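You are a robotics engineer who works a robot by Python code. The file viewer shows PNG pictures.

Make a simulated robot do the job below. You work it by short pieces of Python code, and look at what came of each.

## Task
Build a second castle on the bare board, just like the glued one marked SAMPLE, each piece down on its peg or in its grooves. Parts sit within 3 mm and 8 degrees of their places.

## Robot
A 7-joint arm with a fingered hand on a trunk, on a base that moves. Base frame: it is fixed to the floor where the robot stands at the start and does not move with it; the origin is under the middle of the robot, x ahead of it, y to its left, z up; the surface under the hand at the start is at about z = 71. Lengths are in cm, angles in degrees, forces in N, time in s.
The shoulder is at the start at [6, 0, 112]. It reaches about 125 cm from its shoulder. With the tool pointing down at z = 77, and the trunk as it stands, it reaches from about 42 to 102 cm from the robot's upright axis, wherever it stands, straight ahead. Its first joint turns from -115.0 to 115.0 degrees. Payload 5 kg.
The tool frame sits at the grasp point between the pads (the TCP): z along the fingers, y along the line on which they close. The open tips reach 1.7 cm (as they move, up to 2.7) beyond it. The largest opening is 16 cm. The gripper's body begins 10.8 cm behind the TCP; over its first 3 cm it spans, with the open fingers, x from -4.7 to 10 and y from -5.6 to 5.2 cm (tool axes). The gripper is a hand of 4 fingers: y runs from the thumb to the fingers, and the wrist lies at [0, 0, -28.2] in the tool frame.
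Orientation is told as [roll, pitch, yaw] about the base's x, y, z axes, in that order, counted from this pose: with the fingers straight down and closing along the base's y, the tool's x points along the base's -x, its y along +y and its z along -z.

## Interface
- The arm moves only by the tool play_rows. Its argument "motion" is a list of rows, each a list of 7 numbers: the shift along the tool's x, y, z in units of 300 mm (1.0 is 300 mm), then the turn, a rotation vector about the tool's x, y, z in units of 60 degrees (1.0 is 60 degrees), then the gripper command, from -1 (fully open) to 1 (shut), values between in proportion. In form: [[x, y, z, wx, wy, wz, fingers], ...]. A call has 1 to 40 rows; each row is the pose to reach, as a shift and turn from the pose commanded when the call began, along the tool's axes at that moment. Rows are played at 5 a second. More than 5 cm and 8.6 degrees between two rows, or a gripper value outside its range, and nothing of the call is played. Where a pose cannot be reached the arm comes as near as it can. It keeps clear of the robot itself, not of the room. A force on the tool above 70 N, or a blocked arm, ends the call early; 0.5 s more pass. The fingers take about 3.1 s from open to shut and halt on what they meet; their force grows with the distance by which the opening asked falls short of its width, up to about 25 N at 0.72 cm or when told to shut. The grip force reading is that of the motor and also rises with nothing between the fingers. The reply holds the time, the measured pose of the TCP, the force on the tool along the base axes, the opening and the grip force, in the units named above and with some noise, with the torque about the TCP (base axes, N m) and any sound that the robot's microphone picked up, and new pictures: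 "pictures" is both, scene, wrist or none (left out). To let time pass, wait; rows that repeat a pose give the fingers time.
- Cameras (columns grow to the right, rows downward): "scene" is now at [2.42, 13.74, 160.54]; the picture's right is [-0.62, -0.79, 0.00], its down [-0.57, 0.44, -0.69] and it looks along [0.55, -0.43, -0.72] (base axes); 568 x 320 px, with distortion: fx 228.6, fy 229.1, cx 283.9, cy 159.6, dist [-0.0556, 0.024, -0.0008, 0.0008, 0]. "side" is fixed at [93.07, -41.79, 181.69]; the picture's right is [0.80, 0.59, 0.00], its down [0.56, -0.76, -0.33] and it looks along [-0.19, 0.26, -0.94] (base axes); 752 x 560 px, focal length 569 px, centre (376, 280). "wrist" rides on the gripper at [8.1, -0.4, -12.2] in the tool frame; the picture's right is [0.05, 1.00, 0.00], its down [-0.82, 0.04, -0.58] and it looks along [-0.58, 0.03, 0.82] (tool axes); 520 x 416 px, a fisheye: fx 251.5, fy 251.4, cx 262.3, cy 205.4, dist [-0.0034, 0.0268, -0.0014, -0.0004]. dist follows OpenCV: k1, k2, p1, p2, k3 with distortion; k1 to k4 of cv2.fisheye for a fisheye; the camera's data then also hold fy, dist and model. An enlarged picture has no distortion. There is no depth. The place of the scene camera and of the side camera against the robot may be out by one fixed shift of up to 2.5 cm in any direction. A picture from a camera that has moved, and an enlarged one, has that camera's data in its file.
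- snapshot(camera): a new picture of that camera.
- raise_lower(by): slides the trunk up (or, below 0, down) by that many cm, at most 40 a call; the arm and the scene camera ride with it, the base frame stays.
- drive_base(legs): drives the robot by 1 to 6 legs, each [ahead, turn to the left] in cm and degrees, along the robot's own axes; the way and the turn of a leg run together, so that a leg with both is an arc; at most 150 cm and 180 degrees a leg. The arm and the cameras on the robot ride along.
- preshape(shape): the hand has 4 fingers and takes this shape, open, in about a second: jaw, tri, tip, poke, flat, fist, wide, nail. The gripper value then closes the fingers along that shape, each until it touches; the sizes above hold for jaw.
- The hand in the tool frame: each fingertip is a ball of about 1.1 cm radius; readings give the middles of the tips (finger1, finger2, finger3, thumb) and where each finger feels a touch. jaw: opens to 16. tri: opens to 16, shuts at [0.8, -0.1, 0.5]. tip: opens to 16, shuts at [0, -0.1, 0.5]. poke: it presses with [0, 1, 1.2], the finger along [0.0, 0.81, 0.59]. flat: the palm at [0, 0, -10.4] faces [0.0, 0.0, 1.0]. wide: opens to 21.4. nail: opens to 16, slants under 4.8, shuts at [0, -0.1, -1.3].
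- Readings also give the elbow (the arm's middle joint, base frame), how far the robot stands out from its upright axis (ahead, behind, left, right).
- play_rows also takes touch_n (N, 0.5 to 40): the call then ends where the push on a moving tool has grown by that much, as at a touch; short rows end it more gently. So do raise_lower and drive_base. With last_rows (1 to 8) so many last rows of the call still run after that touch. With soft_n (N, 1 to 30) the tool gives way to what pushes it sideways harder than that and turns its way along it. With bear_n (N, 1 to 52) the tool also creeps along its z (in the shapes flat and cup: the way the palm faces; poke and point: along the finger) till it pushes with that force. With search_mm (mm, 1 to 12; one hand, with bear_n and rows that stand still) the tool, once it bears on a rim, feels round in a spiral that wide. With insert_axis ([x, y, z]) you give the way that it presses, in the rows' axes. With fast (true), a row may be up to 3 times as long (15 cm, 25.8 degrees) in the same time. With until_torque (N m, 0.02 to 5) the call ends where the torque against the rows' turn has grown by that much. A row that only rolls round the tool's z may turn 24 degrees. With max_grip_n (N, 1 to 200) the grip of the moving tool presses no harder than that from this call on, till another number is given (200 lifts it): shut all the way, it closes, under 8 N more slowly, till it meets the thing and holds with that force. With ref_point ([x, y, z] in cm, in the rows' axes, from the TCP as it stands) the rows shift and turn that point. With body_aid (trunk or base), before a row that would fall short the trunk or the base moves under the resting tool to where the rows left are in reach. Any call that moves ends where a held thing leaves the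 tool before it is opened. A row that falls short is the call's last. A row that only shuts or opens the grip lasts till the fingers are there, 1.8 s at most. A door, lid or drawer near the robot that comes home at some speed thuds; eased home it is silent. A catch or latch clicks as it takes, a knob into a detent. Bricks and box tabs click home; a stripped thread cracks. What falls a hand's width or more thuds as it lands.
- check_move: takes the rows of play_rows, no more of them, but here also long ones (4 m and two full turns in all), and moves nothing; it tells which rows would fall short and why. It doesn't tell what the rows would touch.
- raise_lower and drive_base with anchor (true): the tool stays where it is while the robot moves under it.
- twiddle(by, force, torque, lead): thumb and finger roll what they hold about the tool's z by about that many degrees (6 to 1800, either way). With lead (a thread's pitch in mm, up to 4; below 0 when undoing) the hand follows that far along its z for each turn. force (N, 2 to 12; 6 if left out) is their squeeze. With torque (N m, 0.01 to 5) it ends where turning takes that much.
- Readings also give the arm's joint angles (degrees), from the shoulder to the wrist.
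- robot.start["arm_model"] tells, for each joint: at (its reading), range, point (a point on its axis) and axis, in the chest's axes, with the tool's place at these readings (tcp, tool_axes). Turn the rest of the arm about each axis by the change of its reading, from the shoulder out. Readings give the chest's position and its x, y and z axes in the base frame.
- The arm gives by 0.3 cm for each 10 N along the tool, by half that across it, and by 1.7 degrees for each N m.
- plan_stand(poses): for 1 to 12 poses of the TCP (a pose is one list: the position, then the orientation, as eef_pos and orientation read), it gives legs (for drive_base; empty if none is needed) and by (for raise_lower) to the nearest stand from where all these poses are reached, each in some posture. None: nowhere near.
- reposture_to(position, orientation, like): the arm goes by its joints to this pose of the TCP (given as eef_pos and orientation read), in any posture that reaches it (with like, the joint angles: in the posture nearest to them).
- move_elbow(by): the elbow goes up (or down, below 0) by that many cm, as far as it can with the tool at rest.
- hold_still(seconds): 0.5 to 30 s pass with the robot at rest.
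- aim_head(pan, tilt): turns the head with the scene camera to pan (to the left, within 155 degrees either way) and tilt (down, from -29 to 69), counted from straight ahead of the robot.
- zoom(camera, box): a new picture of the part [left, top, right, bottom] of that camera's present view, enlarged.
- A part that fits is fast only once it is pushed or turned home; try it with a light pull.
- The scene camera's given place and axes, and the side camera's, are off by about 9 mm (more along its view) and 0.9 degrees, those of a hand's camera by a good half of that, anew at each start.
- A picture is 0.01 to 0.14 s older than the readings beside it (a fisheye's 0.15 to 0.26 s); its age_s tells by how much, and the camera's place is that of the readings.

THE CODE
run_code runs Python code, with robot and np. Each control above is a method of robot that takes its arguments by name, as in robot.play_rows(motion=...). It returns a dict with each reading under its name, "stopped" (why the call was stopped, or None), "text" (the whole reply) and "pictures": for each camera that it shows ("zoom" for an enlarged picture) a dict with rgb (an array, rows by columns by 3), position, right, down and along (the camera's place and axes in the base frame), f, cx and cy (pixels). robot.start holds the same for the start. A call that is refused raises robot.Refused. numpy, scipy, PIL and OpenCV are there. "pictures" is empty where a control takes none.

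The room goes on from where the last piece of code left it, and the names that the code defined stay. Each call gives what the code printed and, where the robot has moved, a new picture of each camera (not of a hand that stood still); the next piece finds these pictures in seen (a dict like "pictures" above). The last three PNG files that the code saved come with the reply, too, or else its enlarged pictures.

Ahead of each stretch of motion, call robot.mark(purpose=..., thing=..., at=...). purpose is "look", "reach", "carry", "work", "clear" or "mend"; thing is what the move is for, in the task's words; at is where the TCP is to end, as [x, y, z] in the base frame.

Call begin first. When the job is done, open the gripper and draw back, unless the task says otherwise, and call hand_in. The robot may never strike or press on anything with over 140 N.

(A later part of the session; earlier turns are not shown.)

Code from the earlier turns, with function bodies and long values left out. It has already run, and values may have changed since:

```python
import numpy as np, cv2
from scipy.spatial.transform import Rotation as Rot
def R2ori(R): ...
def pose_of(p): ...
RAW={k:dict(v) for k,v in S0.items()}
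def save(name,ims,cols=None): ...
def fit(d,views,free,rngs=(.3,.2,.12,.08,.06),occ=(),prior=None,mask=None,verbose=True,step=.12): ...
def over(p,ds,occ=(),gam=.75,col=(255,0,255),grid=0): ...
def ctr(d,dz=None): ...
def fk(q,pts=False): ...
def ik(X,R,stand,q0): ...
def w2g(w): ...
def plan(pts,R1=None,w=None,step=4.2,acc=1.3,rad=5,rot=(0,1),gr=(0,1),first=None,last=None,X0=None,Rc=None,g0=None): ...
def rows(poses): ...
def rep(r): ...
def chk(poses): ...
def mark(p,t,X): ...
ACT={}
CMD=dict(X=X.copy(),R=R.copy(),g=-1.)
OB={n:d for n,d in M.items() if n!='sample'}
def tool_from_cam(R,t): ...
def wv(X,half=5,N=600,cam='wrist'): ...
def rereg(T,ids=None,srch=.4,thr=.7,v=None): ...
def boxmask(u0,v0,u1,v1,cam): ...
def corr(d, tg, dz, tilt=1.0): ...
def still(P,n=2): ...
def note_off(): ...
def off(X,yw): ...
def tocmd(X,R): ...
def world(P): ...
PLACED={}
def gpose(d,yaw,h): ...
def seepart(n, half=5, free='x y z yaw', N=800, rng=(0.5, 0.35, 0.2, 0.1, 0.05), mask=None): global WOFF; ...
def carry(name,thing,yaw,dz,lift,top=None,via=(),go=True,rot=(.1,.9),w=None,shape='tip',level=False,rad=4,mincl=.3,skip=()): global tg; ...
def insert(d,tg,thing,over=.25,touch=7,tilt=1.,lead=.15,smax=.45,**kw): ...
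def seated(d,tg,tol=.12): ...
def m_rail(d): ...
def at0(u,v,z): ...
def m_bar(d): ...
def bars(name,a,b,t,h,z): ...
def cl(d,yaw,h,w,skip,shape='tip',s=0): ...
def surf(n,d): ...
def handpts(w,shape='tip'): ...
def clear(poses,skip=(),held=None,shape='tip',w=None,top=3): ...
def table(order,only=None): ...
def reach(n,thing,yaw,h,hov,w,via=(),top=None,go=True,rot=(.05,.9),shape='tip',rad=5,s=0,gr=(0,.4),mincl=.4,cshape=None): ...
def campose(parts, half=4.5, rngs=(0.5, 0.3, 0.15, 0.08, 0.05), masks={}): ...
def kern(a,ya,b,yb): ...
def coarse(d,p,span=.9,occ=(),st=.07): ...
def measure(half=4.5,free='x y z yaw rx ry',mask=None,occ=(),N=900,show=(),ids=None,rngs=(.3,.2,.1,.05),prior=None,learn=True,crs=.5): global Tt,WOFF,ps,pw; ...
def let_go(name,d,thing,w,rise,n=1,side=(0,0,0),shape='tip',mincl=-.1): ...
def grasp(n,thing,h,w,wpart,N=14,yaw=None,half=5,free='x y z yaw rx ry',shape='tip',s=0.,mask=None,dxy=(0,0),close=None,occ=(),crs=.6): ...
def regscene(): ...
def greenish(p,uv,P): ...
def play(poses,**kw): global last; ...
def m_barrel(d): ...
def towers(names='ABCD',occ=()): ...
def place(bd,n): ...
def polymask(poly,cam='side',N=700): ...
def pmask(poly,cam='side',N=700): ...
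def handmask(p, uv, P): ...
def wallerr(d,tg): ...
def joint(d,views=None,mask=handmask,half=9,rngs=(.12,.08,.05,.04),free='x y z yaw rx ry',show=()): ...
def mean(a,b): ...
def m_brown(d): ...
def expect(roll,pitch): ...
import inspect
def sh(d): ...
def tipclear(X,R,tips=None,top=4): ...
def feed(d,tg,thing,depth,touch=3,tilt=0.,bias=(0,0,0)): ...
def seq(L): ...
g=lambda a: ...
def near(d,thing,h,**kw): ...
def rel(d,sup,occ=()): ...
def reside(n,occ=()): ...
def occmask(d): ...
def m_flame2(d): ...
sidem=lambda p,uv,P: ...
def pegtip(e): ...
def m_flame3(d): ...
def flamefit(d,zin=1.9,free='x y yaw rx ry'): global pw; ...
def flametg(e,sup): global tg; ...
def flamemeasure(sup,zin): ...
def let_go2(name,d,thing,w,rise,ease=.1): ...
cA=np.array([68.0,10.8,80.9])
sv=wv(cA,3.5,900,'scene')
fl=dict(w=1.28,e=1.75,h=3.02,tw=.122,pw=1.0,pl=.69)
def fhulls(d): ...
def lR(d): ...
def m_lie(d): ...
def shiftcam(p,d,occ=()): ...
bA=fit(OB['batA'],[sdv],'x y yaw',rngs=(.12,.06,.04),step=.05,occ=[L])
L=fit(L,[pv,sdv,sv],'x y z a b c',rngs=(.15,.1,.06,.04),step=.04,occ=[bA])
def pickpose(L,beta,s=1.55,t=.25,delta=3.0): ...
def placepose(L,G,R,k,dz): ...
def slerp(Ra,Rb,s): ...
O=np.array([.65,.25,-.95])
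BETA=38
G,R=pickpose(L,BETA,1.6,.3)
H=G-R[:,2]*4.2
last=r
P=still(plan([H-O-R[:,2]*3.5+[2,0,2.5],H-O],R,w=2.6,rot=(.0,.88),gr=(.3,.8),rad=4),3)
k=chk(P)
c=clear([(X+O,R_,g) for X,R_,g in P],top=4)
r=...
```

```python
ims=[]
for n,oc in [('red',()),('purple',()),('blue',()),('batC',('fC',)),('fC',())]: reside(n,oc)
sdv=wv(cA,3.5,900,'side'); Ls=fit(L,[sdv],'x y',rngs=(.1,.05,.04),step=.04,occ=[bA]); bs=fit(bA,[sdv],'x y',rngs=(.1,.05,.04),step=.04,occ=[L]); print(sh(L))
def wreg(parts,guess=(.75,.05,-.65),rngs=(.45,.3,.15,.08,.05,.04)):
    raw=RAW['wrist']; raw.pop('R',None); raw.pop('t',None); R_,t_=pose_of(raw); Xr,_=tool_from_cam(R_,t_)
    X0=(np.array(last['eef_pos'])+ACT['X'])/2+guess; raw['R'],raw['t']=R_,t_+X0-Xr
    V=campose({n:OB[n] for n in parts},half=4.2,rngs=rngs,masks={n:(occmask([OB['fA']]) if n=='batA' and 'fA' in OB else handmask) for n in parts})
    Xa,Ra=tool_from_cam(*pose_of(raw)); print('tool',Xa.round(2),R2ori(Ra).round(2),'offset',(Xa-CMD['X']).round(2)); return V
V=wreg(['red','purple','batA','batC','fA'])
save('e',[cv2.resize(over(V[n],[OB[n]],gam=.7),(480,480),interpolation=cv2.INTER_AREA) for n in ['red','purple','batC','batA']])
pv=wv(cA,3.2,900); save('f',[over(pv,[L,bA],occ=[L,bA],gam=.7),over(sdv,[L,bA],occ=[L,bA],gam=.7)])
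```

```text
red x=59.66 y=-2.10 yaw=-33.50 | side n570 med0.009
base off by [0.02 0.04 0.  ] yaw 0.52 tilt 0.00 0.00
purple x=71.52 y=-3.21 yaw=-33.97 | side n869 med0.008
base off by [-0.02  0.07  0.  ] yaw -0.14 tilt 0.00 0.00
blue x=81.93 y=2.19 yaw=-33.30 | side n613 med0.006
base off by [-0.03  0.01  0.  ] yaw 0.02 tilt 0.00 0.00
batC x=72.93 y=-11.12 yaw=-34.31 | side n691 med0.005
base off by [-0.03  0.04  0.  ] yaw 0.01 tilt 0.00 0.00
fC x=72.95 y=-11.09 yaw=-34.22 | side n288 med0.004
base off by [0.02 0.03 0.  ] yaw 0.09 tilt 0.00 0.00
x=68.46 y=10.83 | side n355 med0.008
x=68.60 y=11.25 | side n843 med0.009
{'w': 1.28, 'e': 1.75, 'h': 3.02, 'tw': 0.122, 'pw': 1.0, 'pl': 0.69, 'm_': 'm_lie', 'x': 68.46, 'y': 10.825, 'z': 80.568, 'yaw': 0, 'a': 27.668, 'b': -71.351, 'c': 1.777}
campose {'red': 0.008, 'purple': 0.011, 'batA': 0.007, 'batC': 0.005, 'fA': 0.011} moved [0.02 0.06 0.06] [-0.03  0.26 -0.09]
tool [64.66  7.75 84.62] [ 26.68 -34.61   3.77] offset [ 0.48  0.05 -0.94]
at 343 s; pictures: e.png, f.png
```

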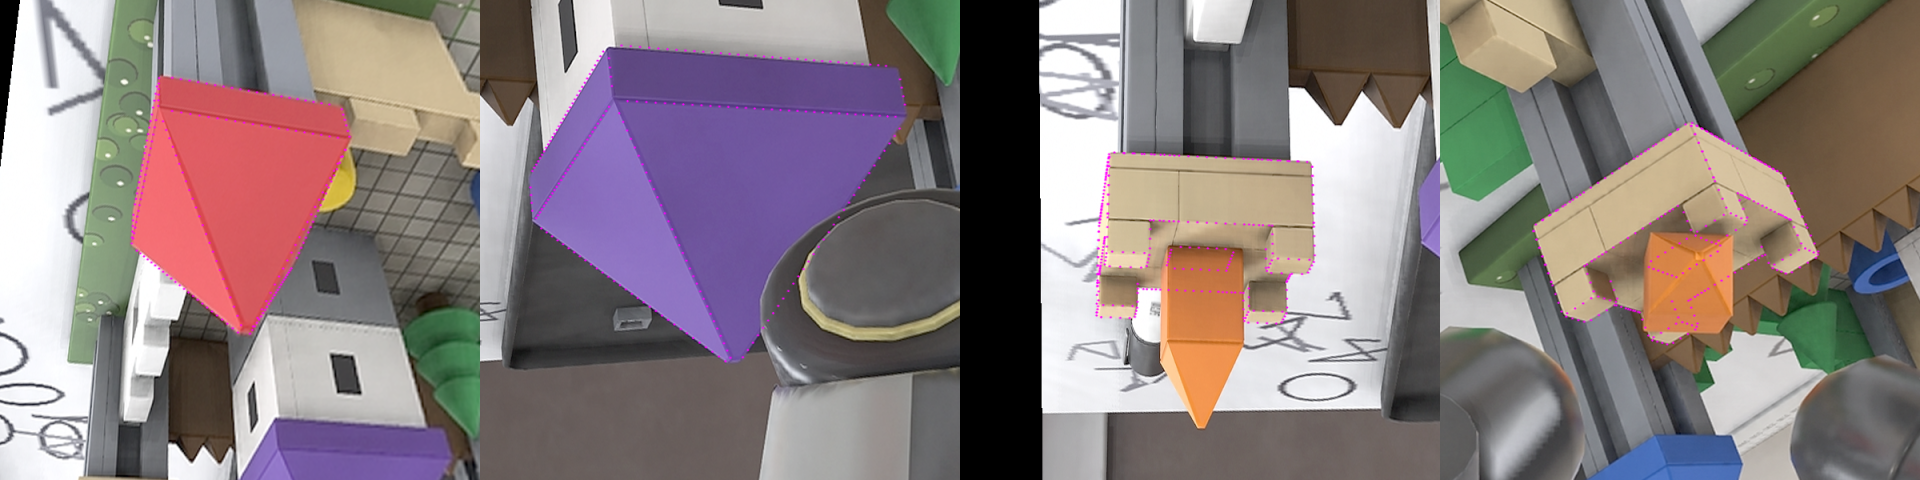

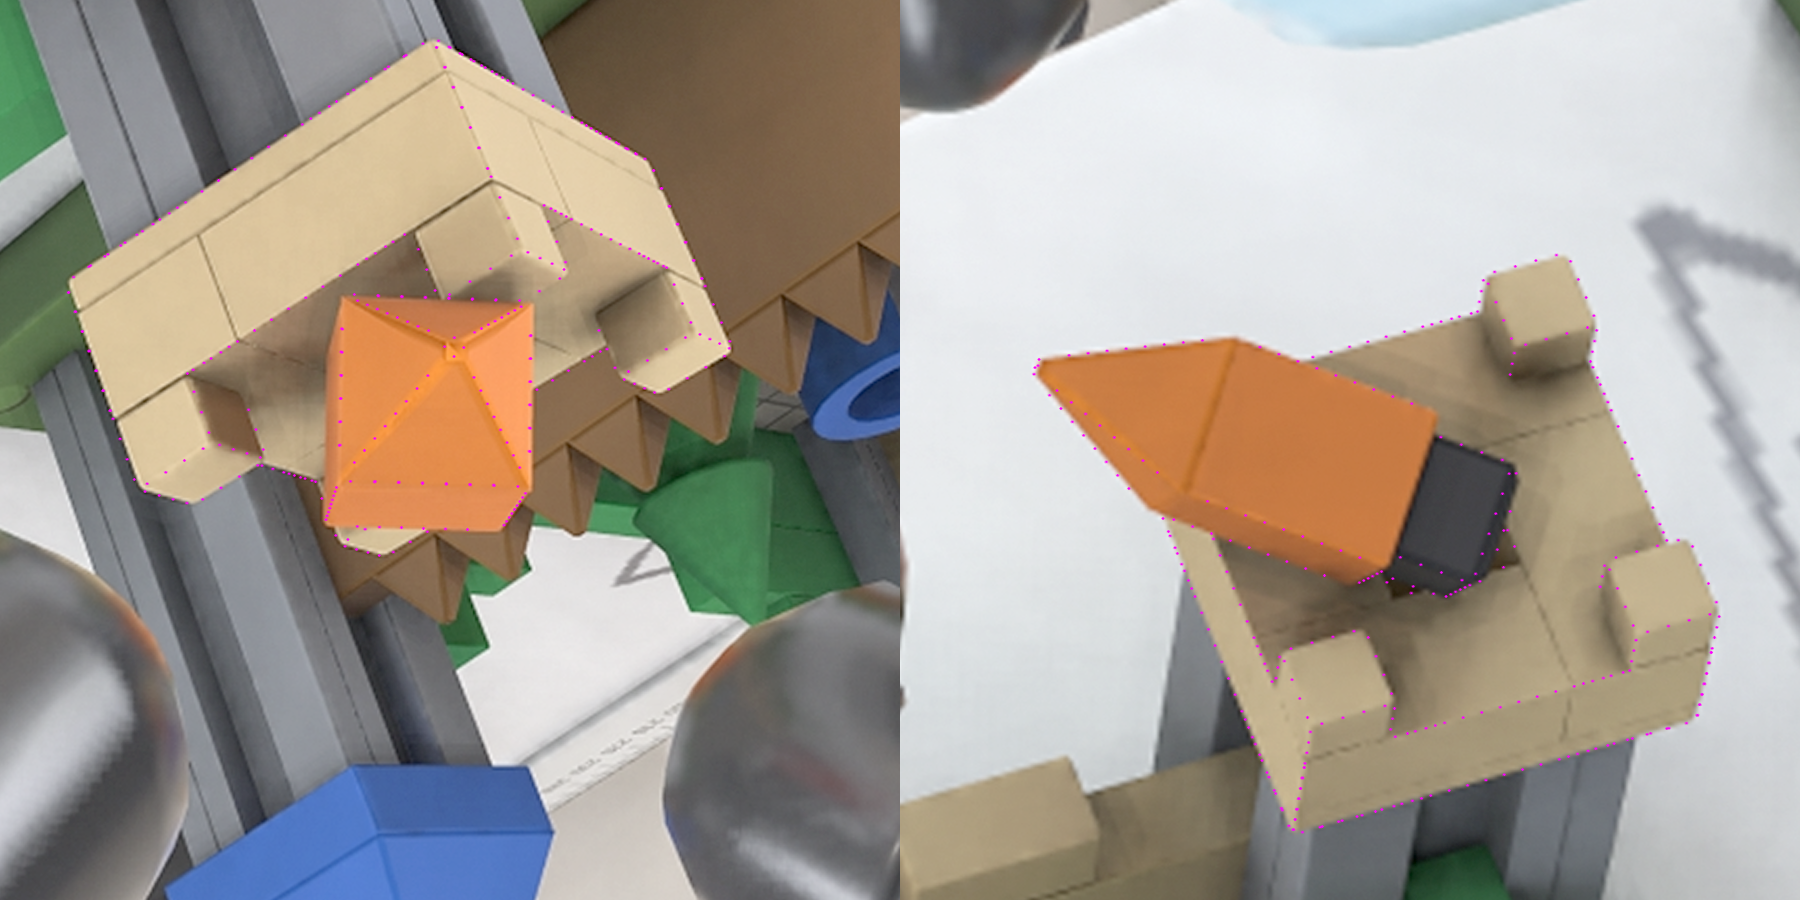

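```python
L=fit(L,[pv,sdv,sv],'x y z a b c',rngs=(.06,.04),step=.04,occ=[bA]); OB['fA']=L
G,R=pickpose(L,BETA,1.6,.3)
def goto(Xw,Rw):
    Xa,Ra=tool_from_cam(*pose_of(RAW['wrist'])); return CMD['X']+Xw-Xa,Rw@Ra.T@CMD['R'],Xa
Gc,Rc,Xa=goto(G-R[:,2]*.15,R)
P=still(plan([Gc-R[:,2]*2.4,Gc],Rc,w=2.6,rad=1.2,acc=.9,last=.2,rot=(0,.4)),3)
print(len(P),chk(P),clear([(X+Xa-CMD['X'],R,g) for X,R_,g in P],top=3))
mark('mend','flame',G); r=play(P,touch_n=3)
V=wreg(['red','purple','batA','batC','fA'],guess=(.8,.1,-.6))
Xa,Ra=tool_from_cam(*pose_of(RAW['wrist'])); print('to go, tool axes',(R.T@(G-Xa)).round(3),np.degrees(Rot.from_matrix(Ra.T@R).as_rotvec()).round(2))
pv=wv(cA,3.2,900); sdv=wv(cA,3.5,900,'side'); save('f',[over(pv,[L,bA],occ=[L,bA],gam=.7),over(sdv,[L,bA],occ=[L,bA],gam=.7)])
```

```text
x=68.46 y=10.83 z=80.57 a=27.57 b=-70.78 c=1.82 | wrist n435 med0.007 side n359 med0.009 scene n381 med0.006
7 every row is in reach [('batA', 0.39), ('fA', 0.59), ('A', 1.44)]
t 345.2 stop None | cmd [66.34  9.86 82.64] [ 27.5 -35.2   2.1] cam [66.09  9.81 82.4 ] [ 26.68 -34.92   3.28] eef [65.96, 9.85, 82.43] [26.7, -34.9, 3.2] F [-0.3, -0.6, 0.2] w 2.5 gf 0.0 q [  4. 100.  -3. 127. -34. -81. -89.]
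  > mean force: [0.2, 0.19, -0.33]
  > joints allow a turn about the tool's z of: [110.0, -100.0]
campose {'red': 0.004, 'purple': 0.009, 'batA': 0.005, 'batC': 0.009, 'fA': 0.007} moved [-0.02 -0.06 -0.08] [-0.02  0.21 -0.02]
tool [66.8   9.86 81.68] [ 26.68 -34.71   3.26] offset [ 0.46 -0.   -0.96]
to go, tool axes [-0.03  0.04  0.17] [-0.22  0.    0.21]
at 345 s; pictures: scene, wrist, side, f.png
```

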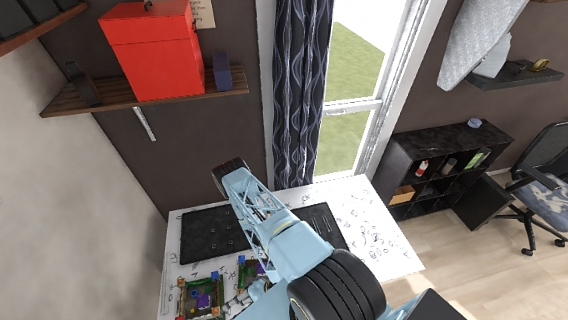

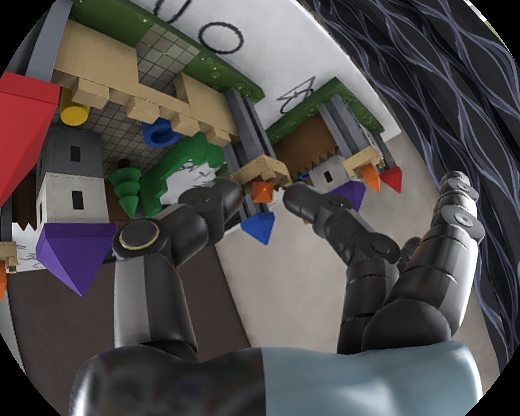

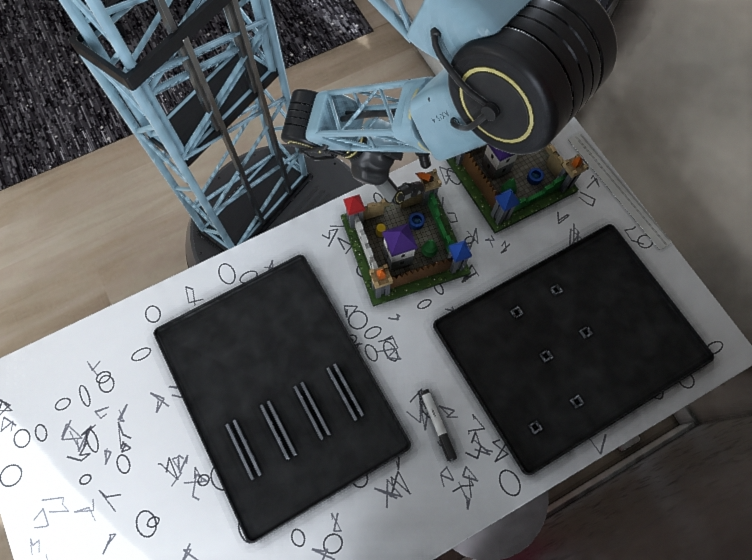

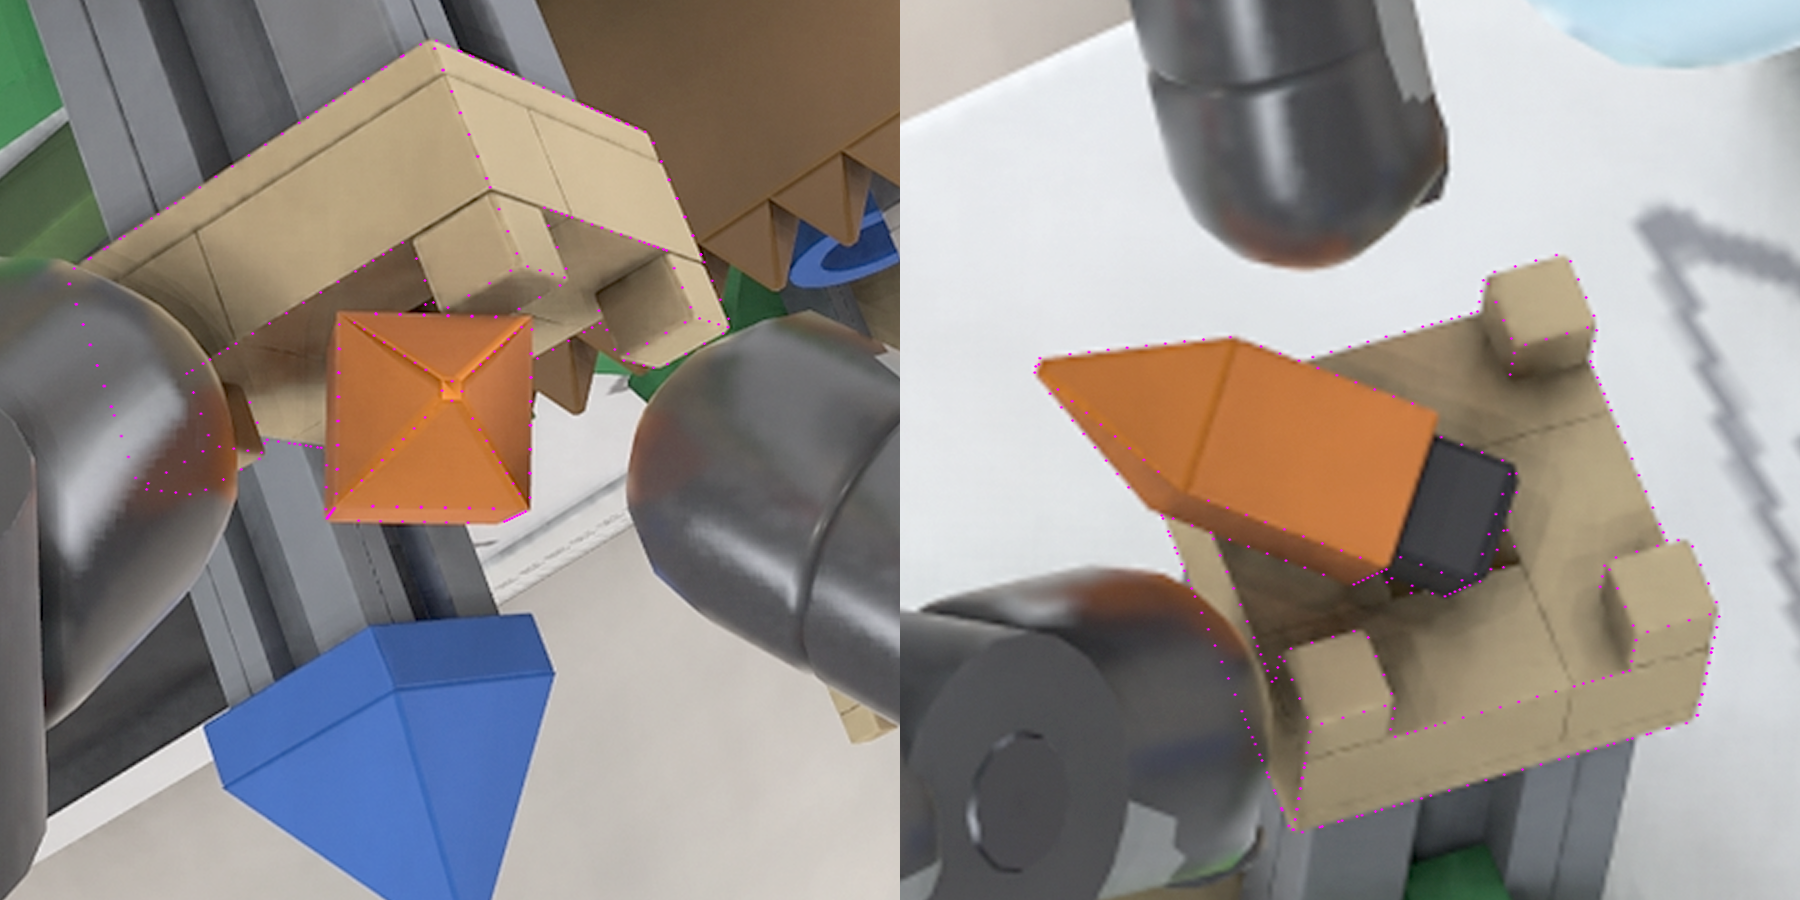

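```python
Gc,Rc,Xa=goto(G+R[:,2]*.03+R[:,0]*.03,R); Rc=CMD['R']
P=[(Gc,Rc,CMD['g']),(Gc,Rc,CMD['g']),(Gc,Rc,w2g(1.8)),(Gc,Rc,w2g(0))]
mark('mend','flame',G); r=play(P,max_grip_n=9); print(r['fingertips'])
V=wreg(['red','purple','batA','batC'],guess=(.8,.1,-.6),rngs=(.3,.15,.08,.05,.04))
pv=wv(cA,3.2,900); sdv=wv(cA,3.5,900,'side')
L2=fit(L,[pv,sdv],'x y z a b c',rngs=(.2,.12,.06,.04),step=.04,occ=[bA],mask=handmask)
save('f',[over(pv,[L2,bA],occ=[L2,bA],gam=.7),over(sdv,[L2,bA],occ=[L2,bA],gam=.7)])
```

```text
t 347.8 stop None | cmd [66.42  9.99 82.5 ] [ 27.5 -35.2   2.1] cam [66.18  9.97 82.3 ] [ 26.57 -34.91   3.21] eef [65.97, 10.11, 82.21] [26.7, -34.9, 3.2] F [0.0, 0.4, 0.6] w 0.96 gf 4.3 q [  4. 100.  -3. 127. -33. -81. -89.]
  > mean force: [-0.06, -0.26, 0.02]
  > touch: [-, [-0.1, 0.61, 0.6], -, [-0.12, -0.81, 0.57]]
  > joints allow a turn about the tool's z of: [100.0, -100.0]
[[2.98, 11.3, -0.41], [0.05, 1.43, 0.54], [-2.98, 10.99, -0.32], [0.04, -1.72, 0.41]]
campose {'red': 0.005, 'purple': 0.007, 'batA': 0.015, 'batC': 0.003} moved [ 0.05 -0.11 -0.09] [-0.05  0.16  0.11]
tool [66.9  10.05 81.52] [ 26.52 -34.75   3.35] offset [ 0.48  0.06 -0.98]
x=68.64 y=10.88 z=80.64 a=26.15 b=-71.86 c=2.34 | wrist n358 med0.008 side n227 med0.016
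at 348 s; pictures: scene, wrist, side, f.png
```

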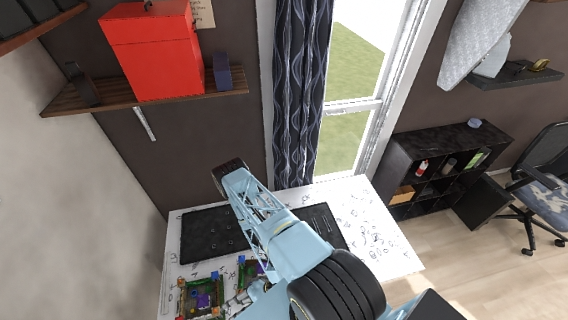

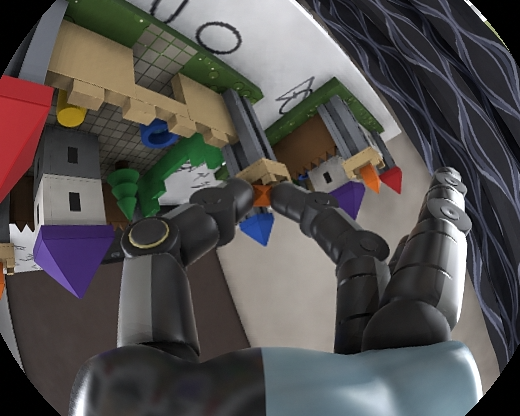

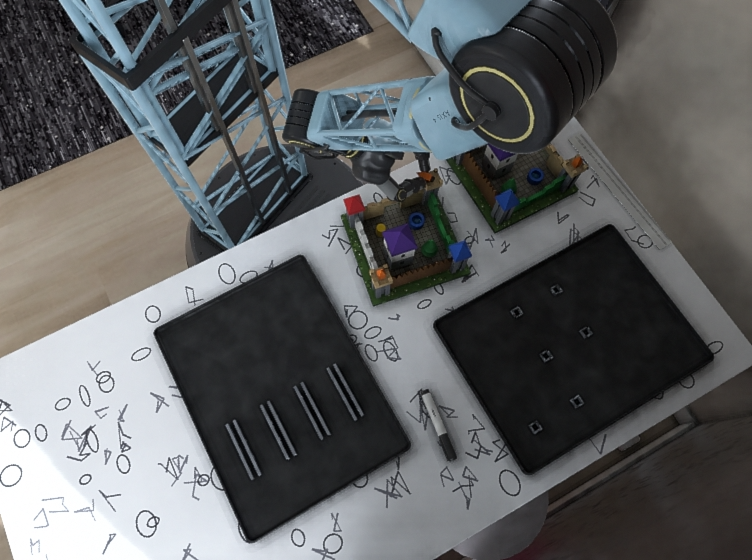

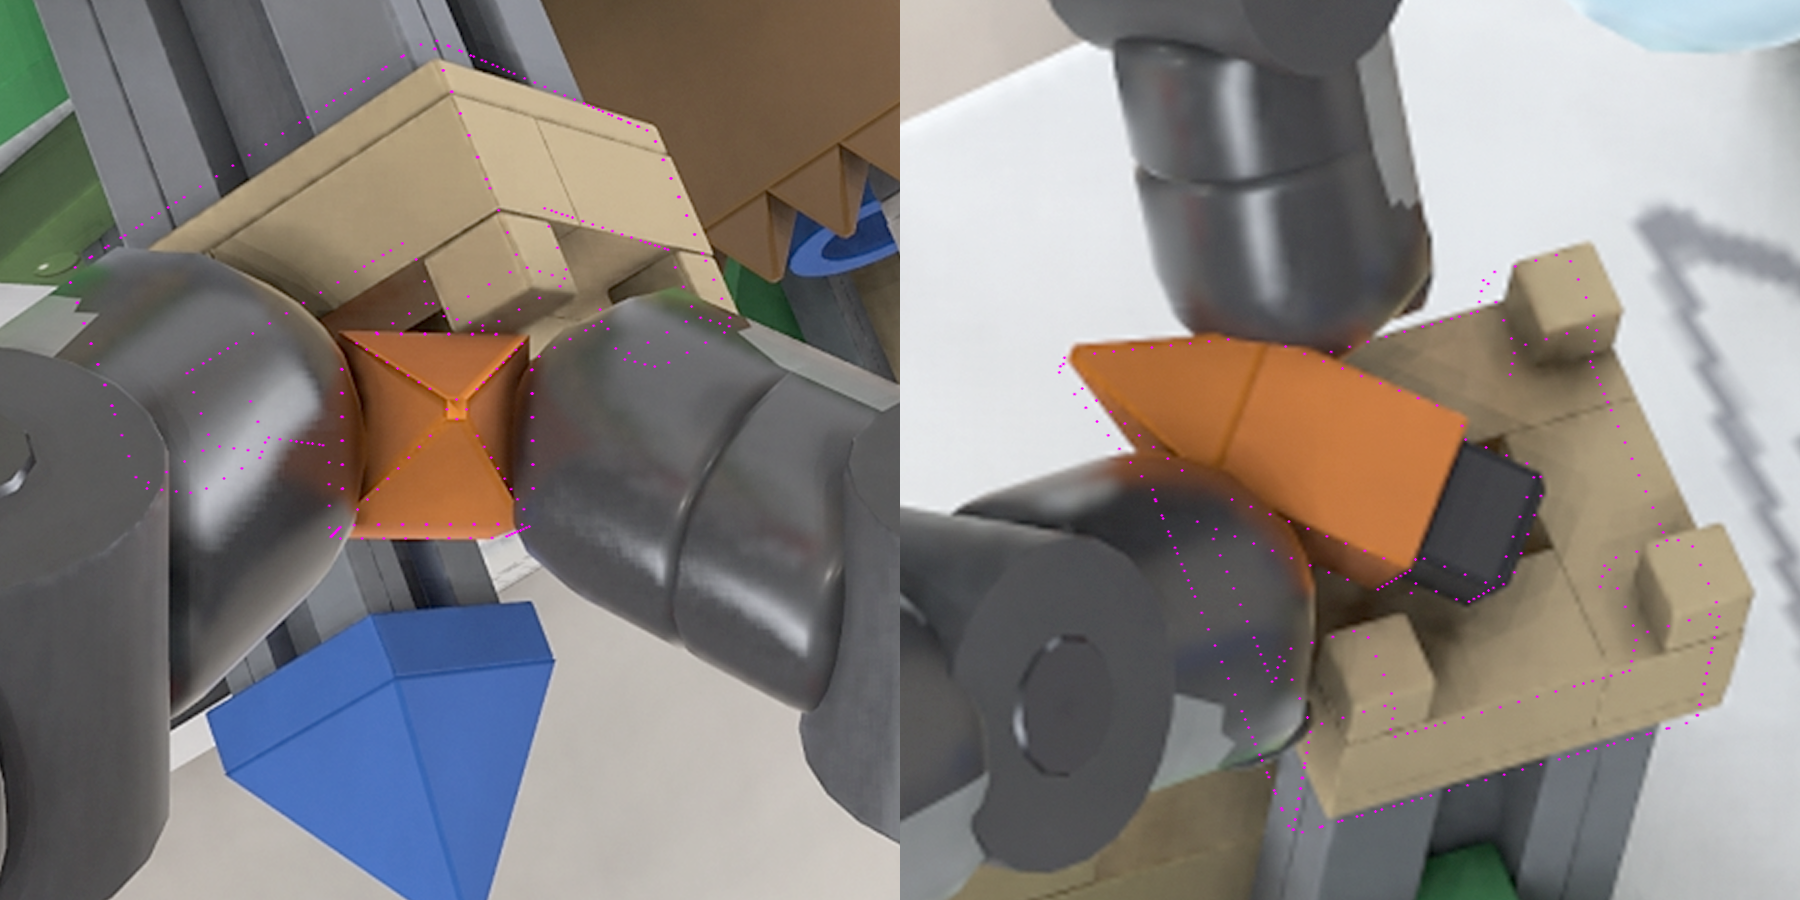

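```python
X0=CMD['X']; u=np.array([-.65,-.5,.57]); u/=np.linalg.norm(u)
P=still([(X0+u*.2,Rc,1.),(X0+u*.55,Rc,1.),(X0+u*1.0+[0,0,.2],Rc,1.),(X0+u*1.4+[0,0,1.0],Rc,1.),(X0+u*1.5+[0,0,2.1],Rc,1.),(X0+u*1.5+[0,0,2.8],Rc,1.)],2)
print(chk(P)); mark('mend','flame',[68.6,11.2,81.5]); r=play(P); print(r['fingertips'])
Xa0,Ra0=Xa,R
OB.pop('fA',None)
V=wreg(['red','purple','batC','blue','A'],guess=(.8,.05,-.68),rngs=(.3,.15,.08,.05,.04))
Xa,Ra=tool_from_cam(*pose_of(RAW['wrist'])); sh_=Xa-np.array([66.9,10.05,81.52])
L3=dict(L2,x=L2['x']+sh_[0],y=L2['y']+sh_[1],z=L2['z']+sh_[2]); c3=np.array([L3['x'],L3['y'],L3['z']])+lR(L3)[:,2]
pv=wv(c3,3,900); sdv=wv(c3,3,900,'side')
L3=fit(L3,[pv,sdv],'x y z a b c',rngs=(.25,.15,.1,.06,.04),step=.04,mask=handmask)
pb=wv(cA,3.5,900); sb=wv(cA,3.5,900,'side'); b3=fit(dict(bA,zc=0),[pb,sb],'x y z yaw rx ry',rngs=(.2,.1,.06,.04),step=.05,occ=[L3],mask=handmask)
save('e',[over(pv,[L3],gam=.7),over(sdv,[L3],gam=.7)]); save('f',[over(pb,[b3],occ=[L3],gam=.7),over(sb,[b3],occ=[L3],gam=.7)])
```

```text
every row is in reach
t 349.6 stop None | cmd [65.44  9.24 86.16] [ 27.5 -35.2   2.1] cam [65.16  9.19 86.01] [ 26.57 -34.95   3.29] eef [65.09, 9.23, 85.94] [26.7, -34.9, 3.2] F [0.2, 0.0, 0.7] w 0.96 gf 3.7 q [  5.  97.  -4. 132. -34. -84. -90.]
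  > mean force: [0.06, 0.07, 0.2]
  > touch: [-, [-0.05, 0.59, 0.65], -, [0.02, -0.73, 0.48]]
  > joints allow a turn about the tool's z of: [180.0, -110.0]
[[2.99, 10.5, -0.06], [0.0, 1.52, 0.62], [-2.98, 10.91, -0.15], [0.04, -1.72, 0.41]]
campose {'red': 0.007, 'purple': 0.013, 'batC': 0.004, 'blue': 0.01, 'A': 0.007} moved [-0.06 -0.03 -0.  ] [0.09 0.09 0.08]
tool [65.85  9.25 85.28] [ 26.69 -34.87   3.31] offset [ 0.4   0.01 -0.87]
x=67.69 y=10.10 z=84.35 a=24.49 b=-71.52 c=0.53 | wrist n411 med0.006 side n277 med0.006
x=68.60 y=11.20 z=78.59 yaw=-30.53 rx=0.22 ry=0.11 | wrist n850 med0.010 side n785 med0.011
at 350 s; pictures: scene, wrist, side, e.png, f.png
```

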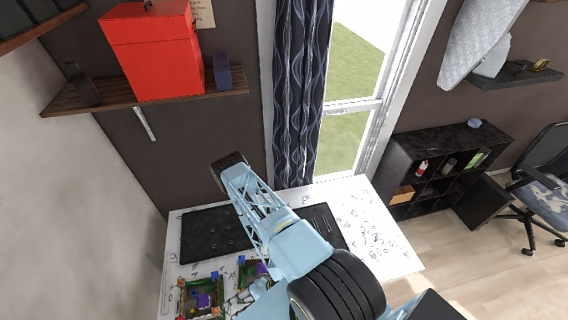

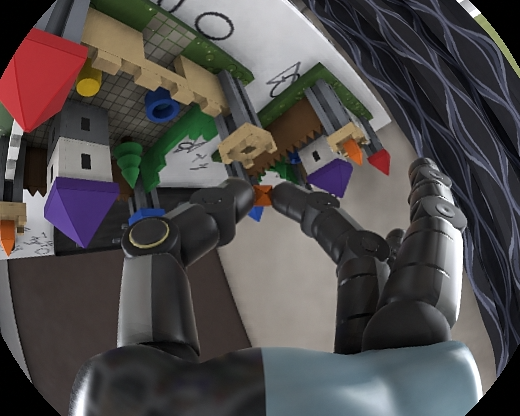

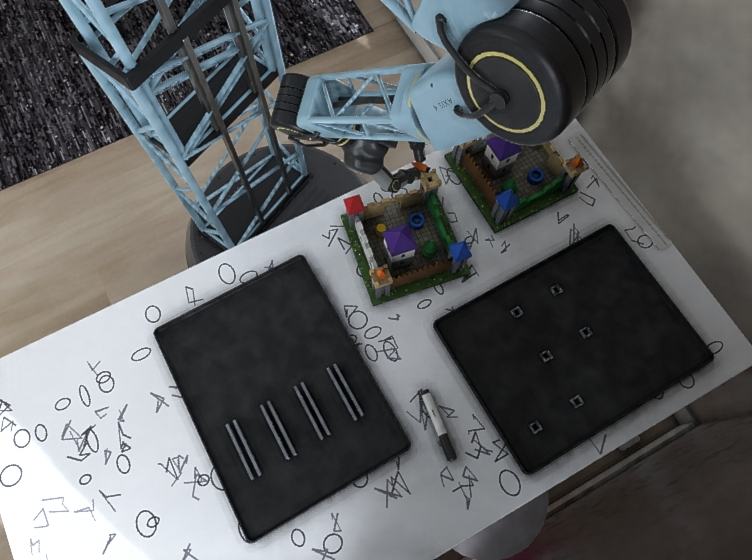

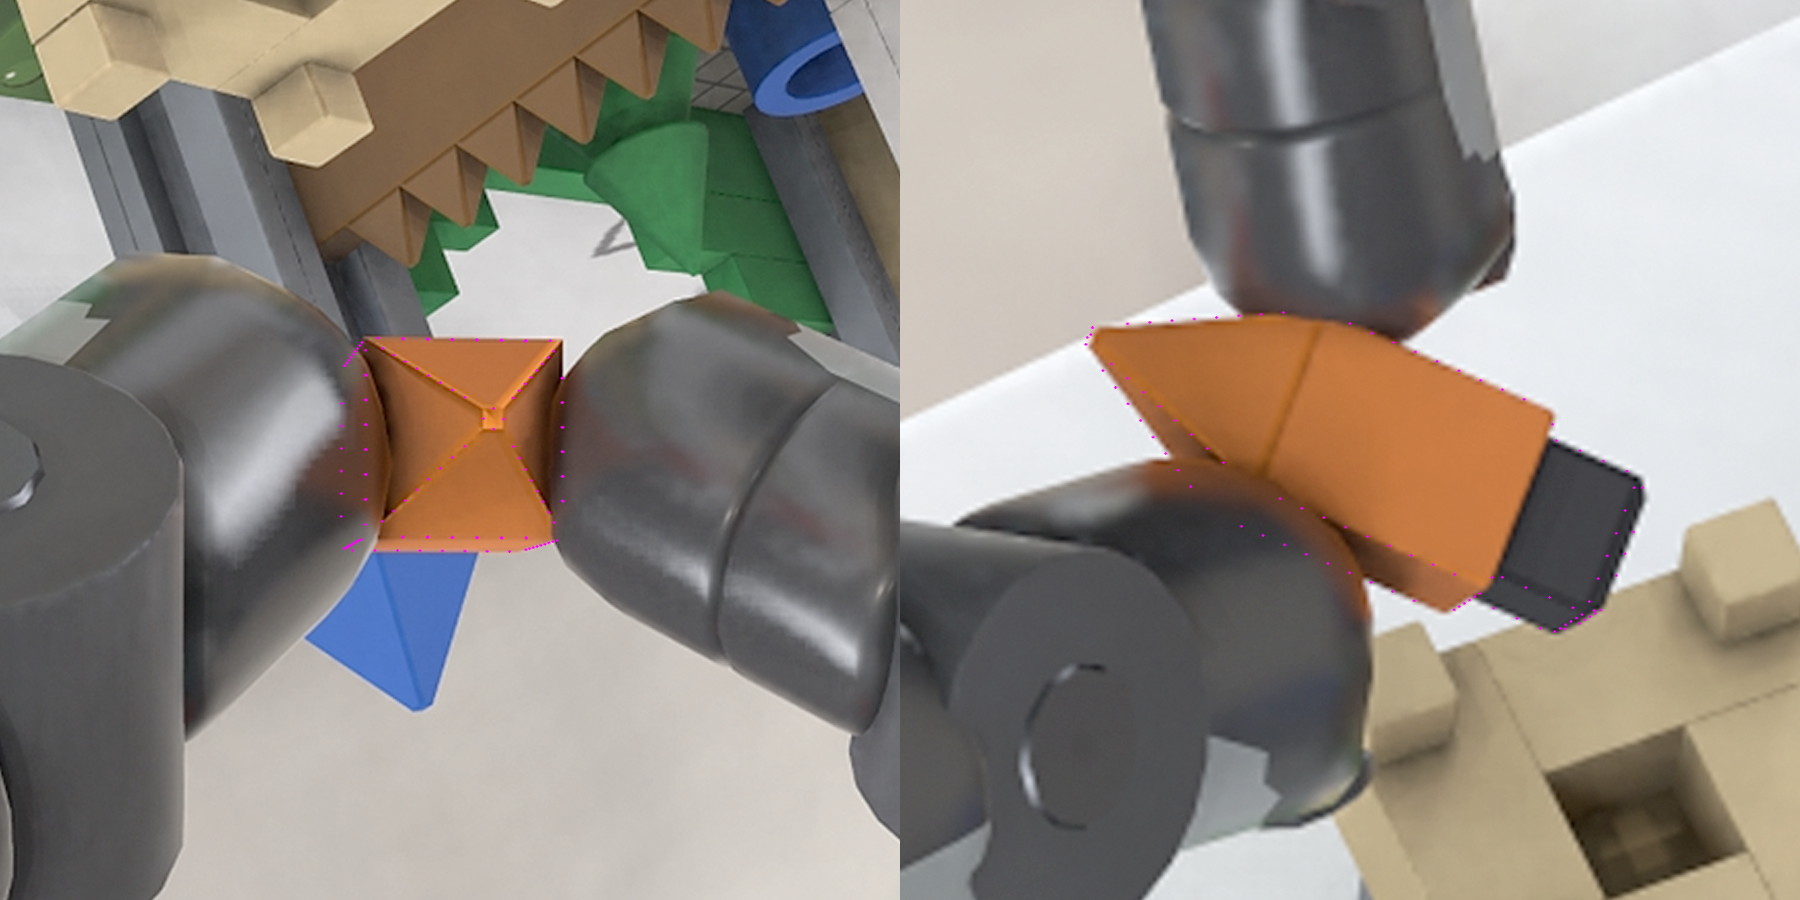

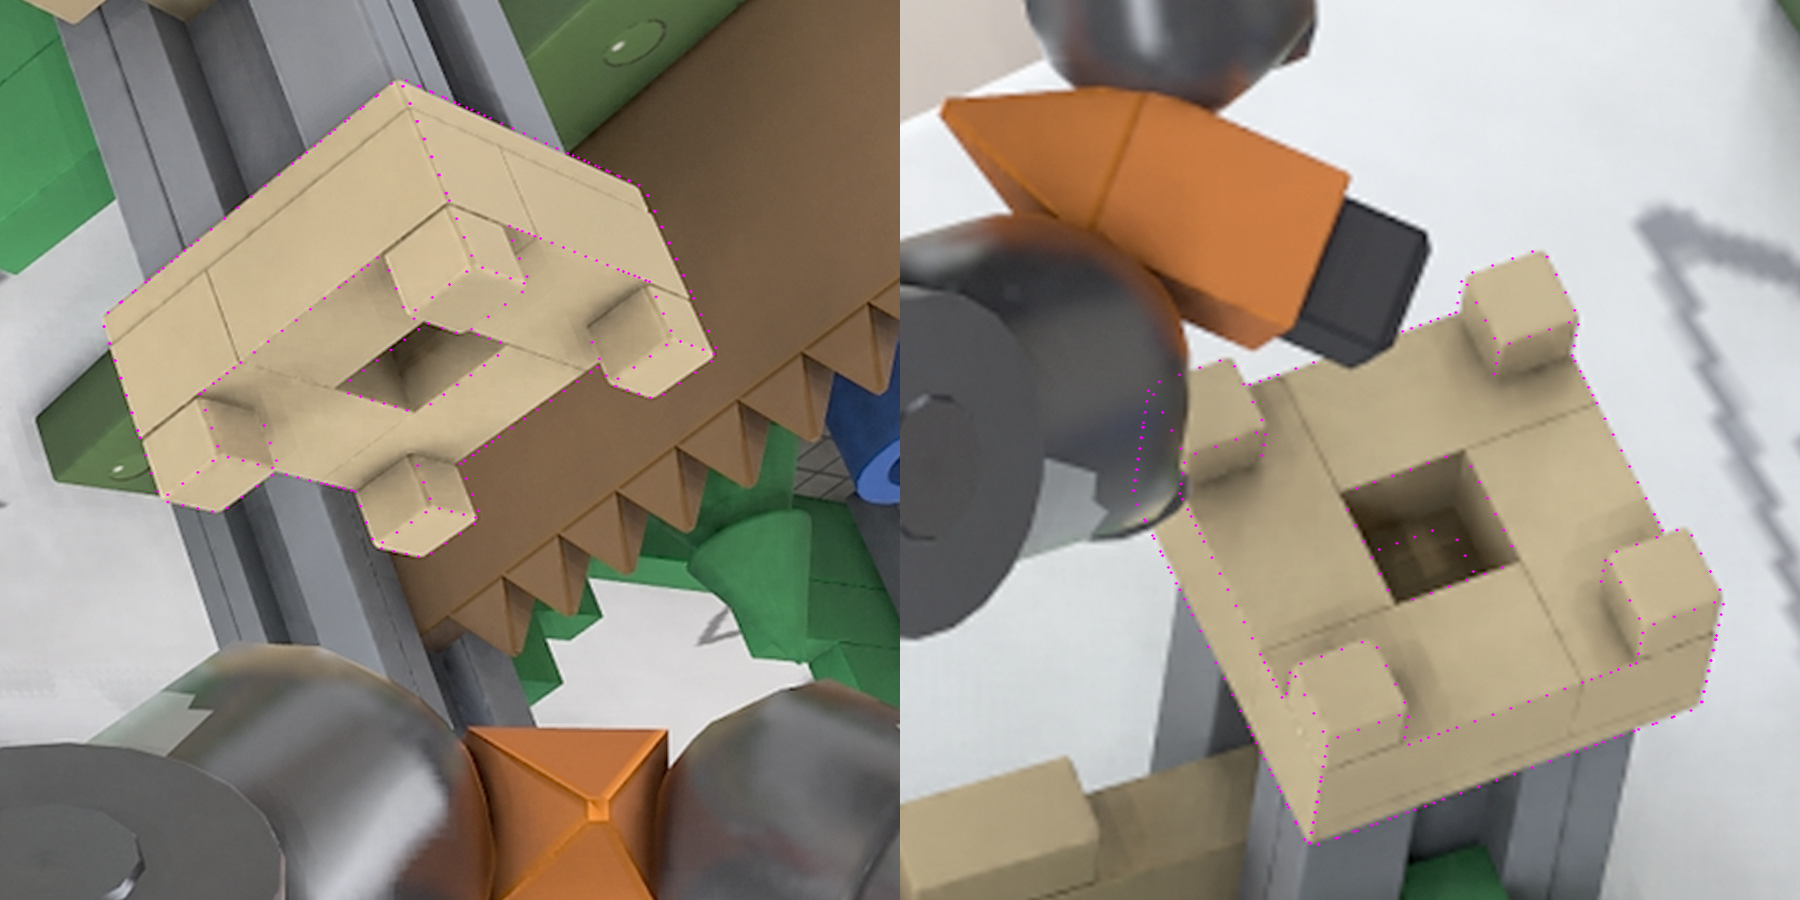

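```python
bA=dict(b3,z=bA['z'],rx=0,ry=0); OB['batA']=PLACED['batA']=bA
def ih_of(L):
    Xa,Ra=tool_from_cam(*pose_of(RAW['wrist'])); return Ra.T@(np.array([L['x'],L['y'],L['z']])-Xa),Ra.T@lR(L)
IH=ih_of(L3); print('in hand',IH[0].round(2),IH[1].round(3),'grip in flame axes',(IH[1].T@(np.array([0,0,.48])-IH[0])).round(2))
def toolfor(IH,dz,yaw,b=None):
    b=b or bA; Rt=Rot.from_euler('z',yaw,degrees=True).as_matrix()@IH[1].T
    return np.array([b['x'],b['y'],b['z']+b['e']+dz])-Rt@IH[0],Rt
for k in range(4): print(k,R2ori(toolfor(IH,1.6,-32+90*k)[1]).round(1))
Xt,Rt=toolfor(IH,1.7,-32); Xa,Ra=tool_from_cam(*pose_of(RAW['wrist']))
O2=np.array([.62,.2,-.93]); Rcm=Rot.from_euler('z',-.75,degrees=True).as_matrix()@Rt
P=still(plan([(CMD['X']+Xt-O2)/2*[1,1,0]+[0,0,87.6],Xt-O2+[0,0,2.2],Xt-O2],Rcm,rad=1.5,rot=(0,.68),acc=.9,last=.25),3)
hp=IH[0]+np.vstack(fhulls(fl))@IH[1].T
print(len(P),chk(P),clear([(X+O2,R_,g) for X,R_,g in P],held=hp,w=1.1,top=4),'seated',clear([(Xt-[0,0,1.7],Rt,0)],w=1.1),clear([(Xt-[0,0,1.7],Rt,0)],w=2.6))
```

```text
in hand [-1.02 -0.17  1.98] [[-0.78 -0.03  0.62]
 [ 0.04  0.99  0.09]
 [-0.62  0.1  -0.78]] grip in flame axes [ 0.15 -0.    1.82]
0 [  6.9  38.5 -30.1]
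1 [ 6.9 38.5 59.9]
2 [  6.9  38.5 149.9]
3 [   6.9   38.5 -120.1]
16 every row is in reach [('batA', 0.84), ('A', 2.08), ('S_brown', 4.65), ('tray', 9.77)] seated [('batA', 0.37), ('A', 1.79), ('S_blue', 2.95)] [('batA', 0.55), ('A', 1.9), ('S_blue', 2.95)]
at 350 s; pictures: scene, wrist, side
```

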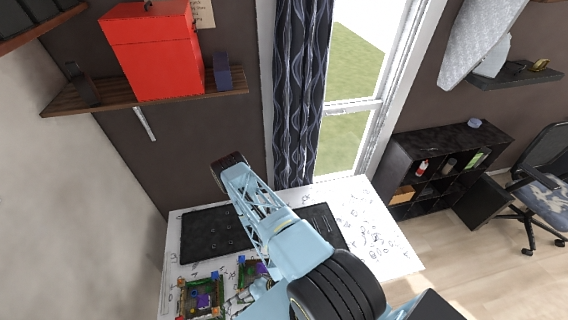

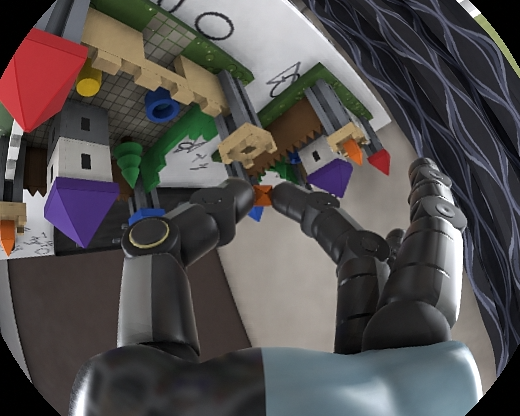

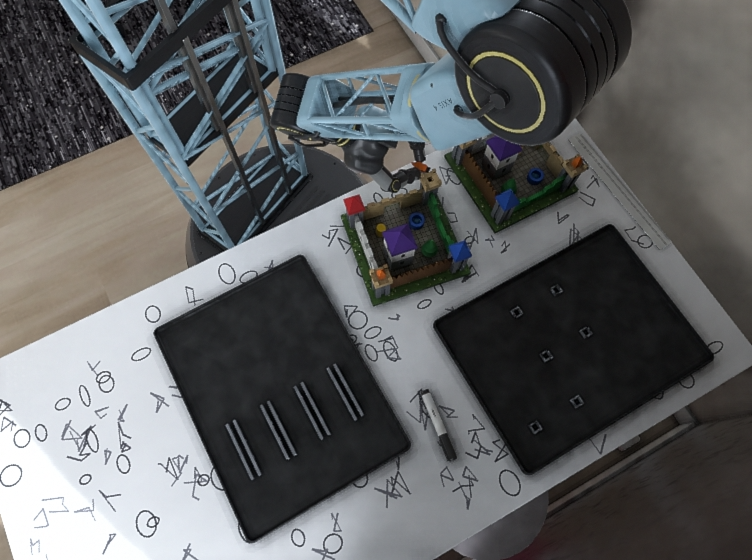

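```python
mark('mend','flame',Xt-[0,0,1.7]); r=play(P); print(r['fingertips'],r['elbow'])
def from_ih(IH):
    Xa,Ra=tool_from_cam(*pose_of(RAW['wrist'])); b_=Xa+Ra@IH[0]; rv=np.degrees(Rot.from_matrix(Ra@IH[1]).as_rotvec())
    return dict(fl,m_=m_lie,x=b_[0],y=b_[1],z=b_[2],yaw=0,a=rv[0],b=rv[1],c=rv[2])
def upmeasure(guess=(.75,.03,-.68),parts=('A','red','S_batC','S_purple','tan'),side=True):
    global pv,sdv,sv
    raw=RAW['wrist']; raw.pop('R',None); raw.pop('t',None); R_,t_=pose_of(raw); Xr,_=tool_from_cam(R_,t_)
    raw['R'],raw['t']=R_,t_+(np.array(last['eef_pos'])+ACT['X'])/2+guess-Xr
    F=from_ih(IH); pv=wv(ctr(bA),3.2,1000)
    e=fit(coarse(bA,pv,.35,[F],.05),[pv],'x y',rngs=(.12,.06,.04),step=.04,occ=[F],mask=handmask)
    e=fit(e,[pv],'x y z yaw',rngs=(.06,.04),step=.04,occ=[F],mask=handmask)
    s_=np.array([bA[k]-e[k] for k in 'xyz']); print('camera shift',s_.round(2),'yaw',round(e['yaw']-bA['yaw'],2)); raw['t']=raw['t']+s_
    F=from_ih(IH); pv=wv(ctr(bA),3.2,1000); sdv=wv(ctr(bA)+[0,0,1.5],3.5,1000,'side'); sv=wv(ctr(bA)+[0,0,1.5],3.5,1000,'scene')
    F2=fit(F,[pv],'x y a b c',rngs=(.1,.06,.04),step=.03,mask=handmask)
    for nm,f in (('by in-hand',F),('refit',F2)):
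        R_=lR(f); tip=np.array([f['x'],f['y'],f['z']])-.8*R_[:,2]; print(nm,'peg tip - hole',(tip-[bA['x'],bA['y'],bA['z']+bA['e']]).round(3),'axis',np.degrees(R_[:2,2]).round(1),'yaw %.1f'%np.degrees(np.arctan2(R_[1,0],R_[0,0])))
    save('e',[cv2.resize(over(p,[F2,bA],occ=[F2],gam=.7),(680,680),interpolation=cv2.INTER_AREA) for p in (pv,sdv,sv)]); return F,F2
F,F2=upmeasure()
```

```text
t 352.9 stop None | cmd [68.33 10.73 84.59] [  6.9  38.5 -30.8] cam [68.01 10.72 84.49] [  6.42  38.34 -30.2 ] eef [68.04, 10.88, 84.38] [6.5, 38.3, -30.2] F [-0.2, -0.7, 0.4] w 0.85 gf 4.3 q [ 29.  89.  26. 107. -32.  26. -44.]
  > mean force: [0.01, -0.27, -0.05]
  > touch: [-, [-0.06, 0.62, 0.66], -, [-0.03, -0.65, 0.5]]
  > joints allow a turn about the tool's z of: [290.0, -150.0]
[[2.99, 10.21, 0.04], [0.0, 1.52, 0.62], [-2.99, 10.17, 0.04], [0.04, -1.72, 0.41]] [79.57, -22.31, 147.36]
x=68.60 y=11.10 | wrist n310 med0.004
x=68.60 y=11.11 z=78.55 yaw=-30.69 | wrist n309 med0.002
camera shift [-0.    0.1   0.03] yaw -0.16
x=68.37 y=11.17 a=-1.96 b=0.23 c=-31.10 | wrist n440 med0.005
by in-hand peg tip - hole [-0.18 -0.02  1.03] axis [0.1 0.4] yaw -31.8
refit peg tip - hole [-0.24 -0.06  1.03] axis [0.7 1.8] yaw -31.1
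at 353 s; pictures: scene, wrist, side
```

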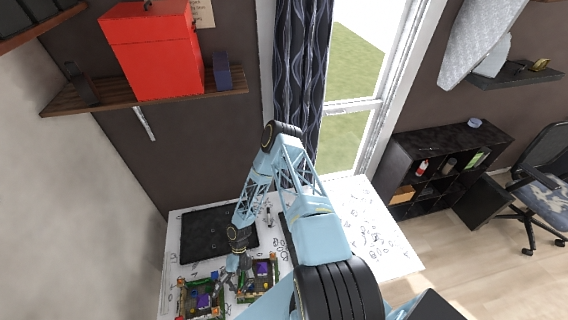

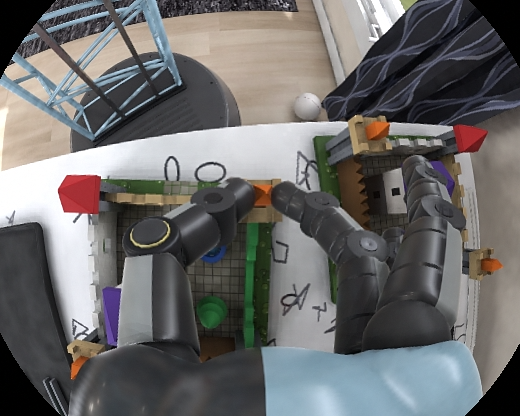

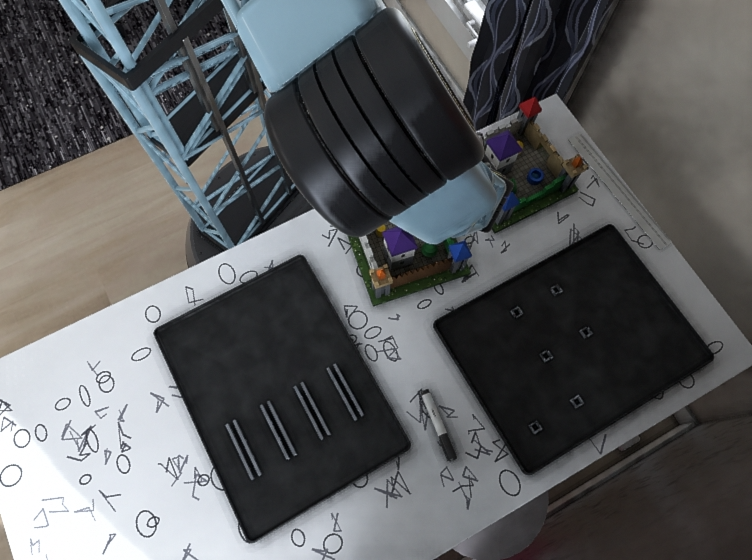

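```python
save('e',[over(p,[F2,bA],occ=[F2],gam=.7) for p in (pv,sv)]); save('f',[over(pv,[F],gam=.7)])
```

```text
at 353 s; pictures: e.png, f.png
```

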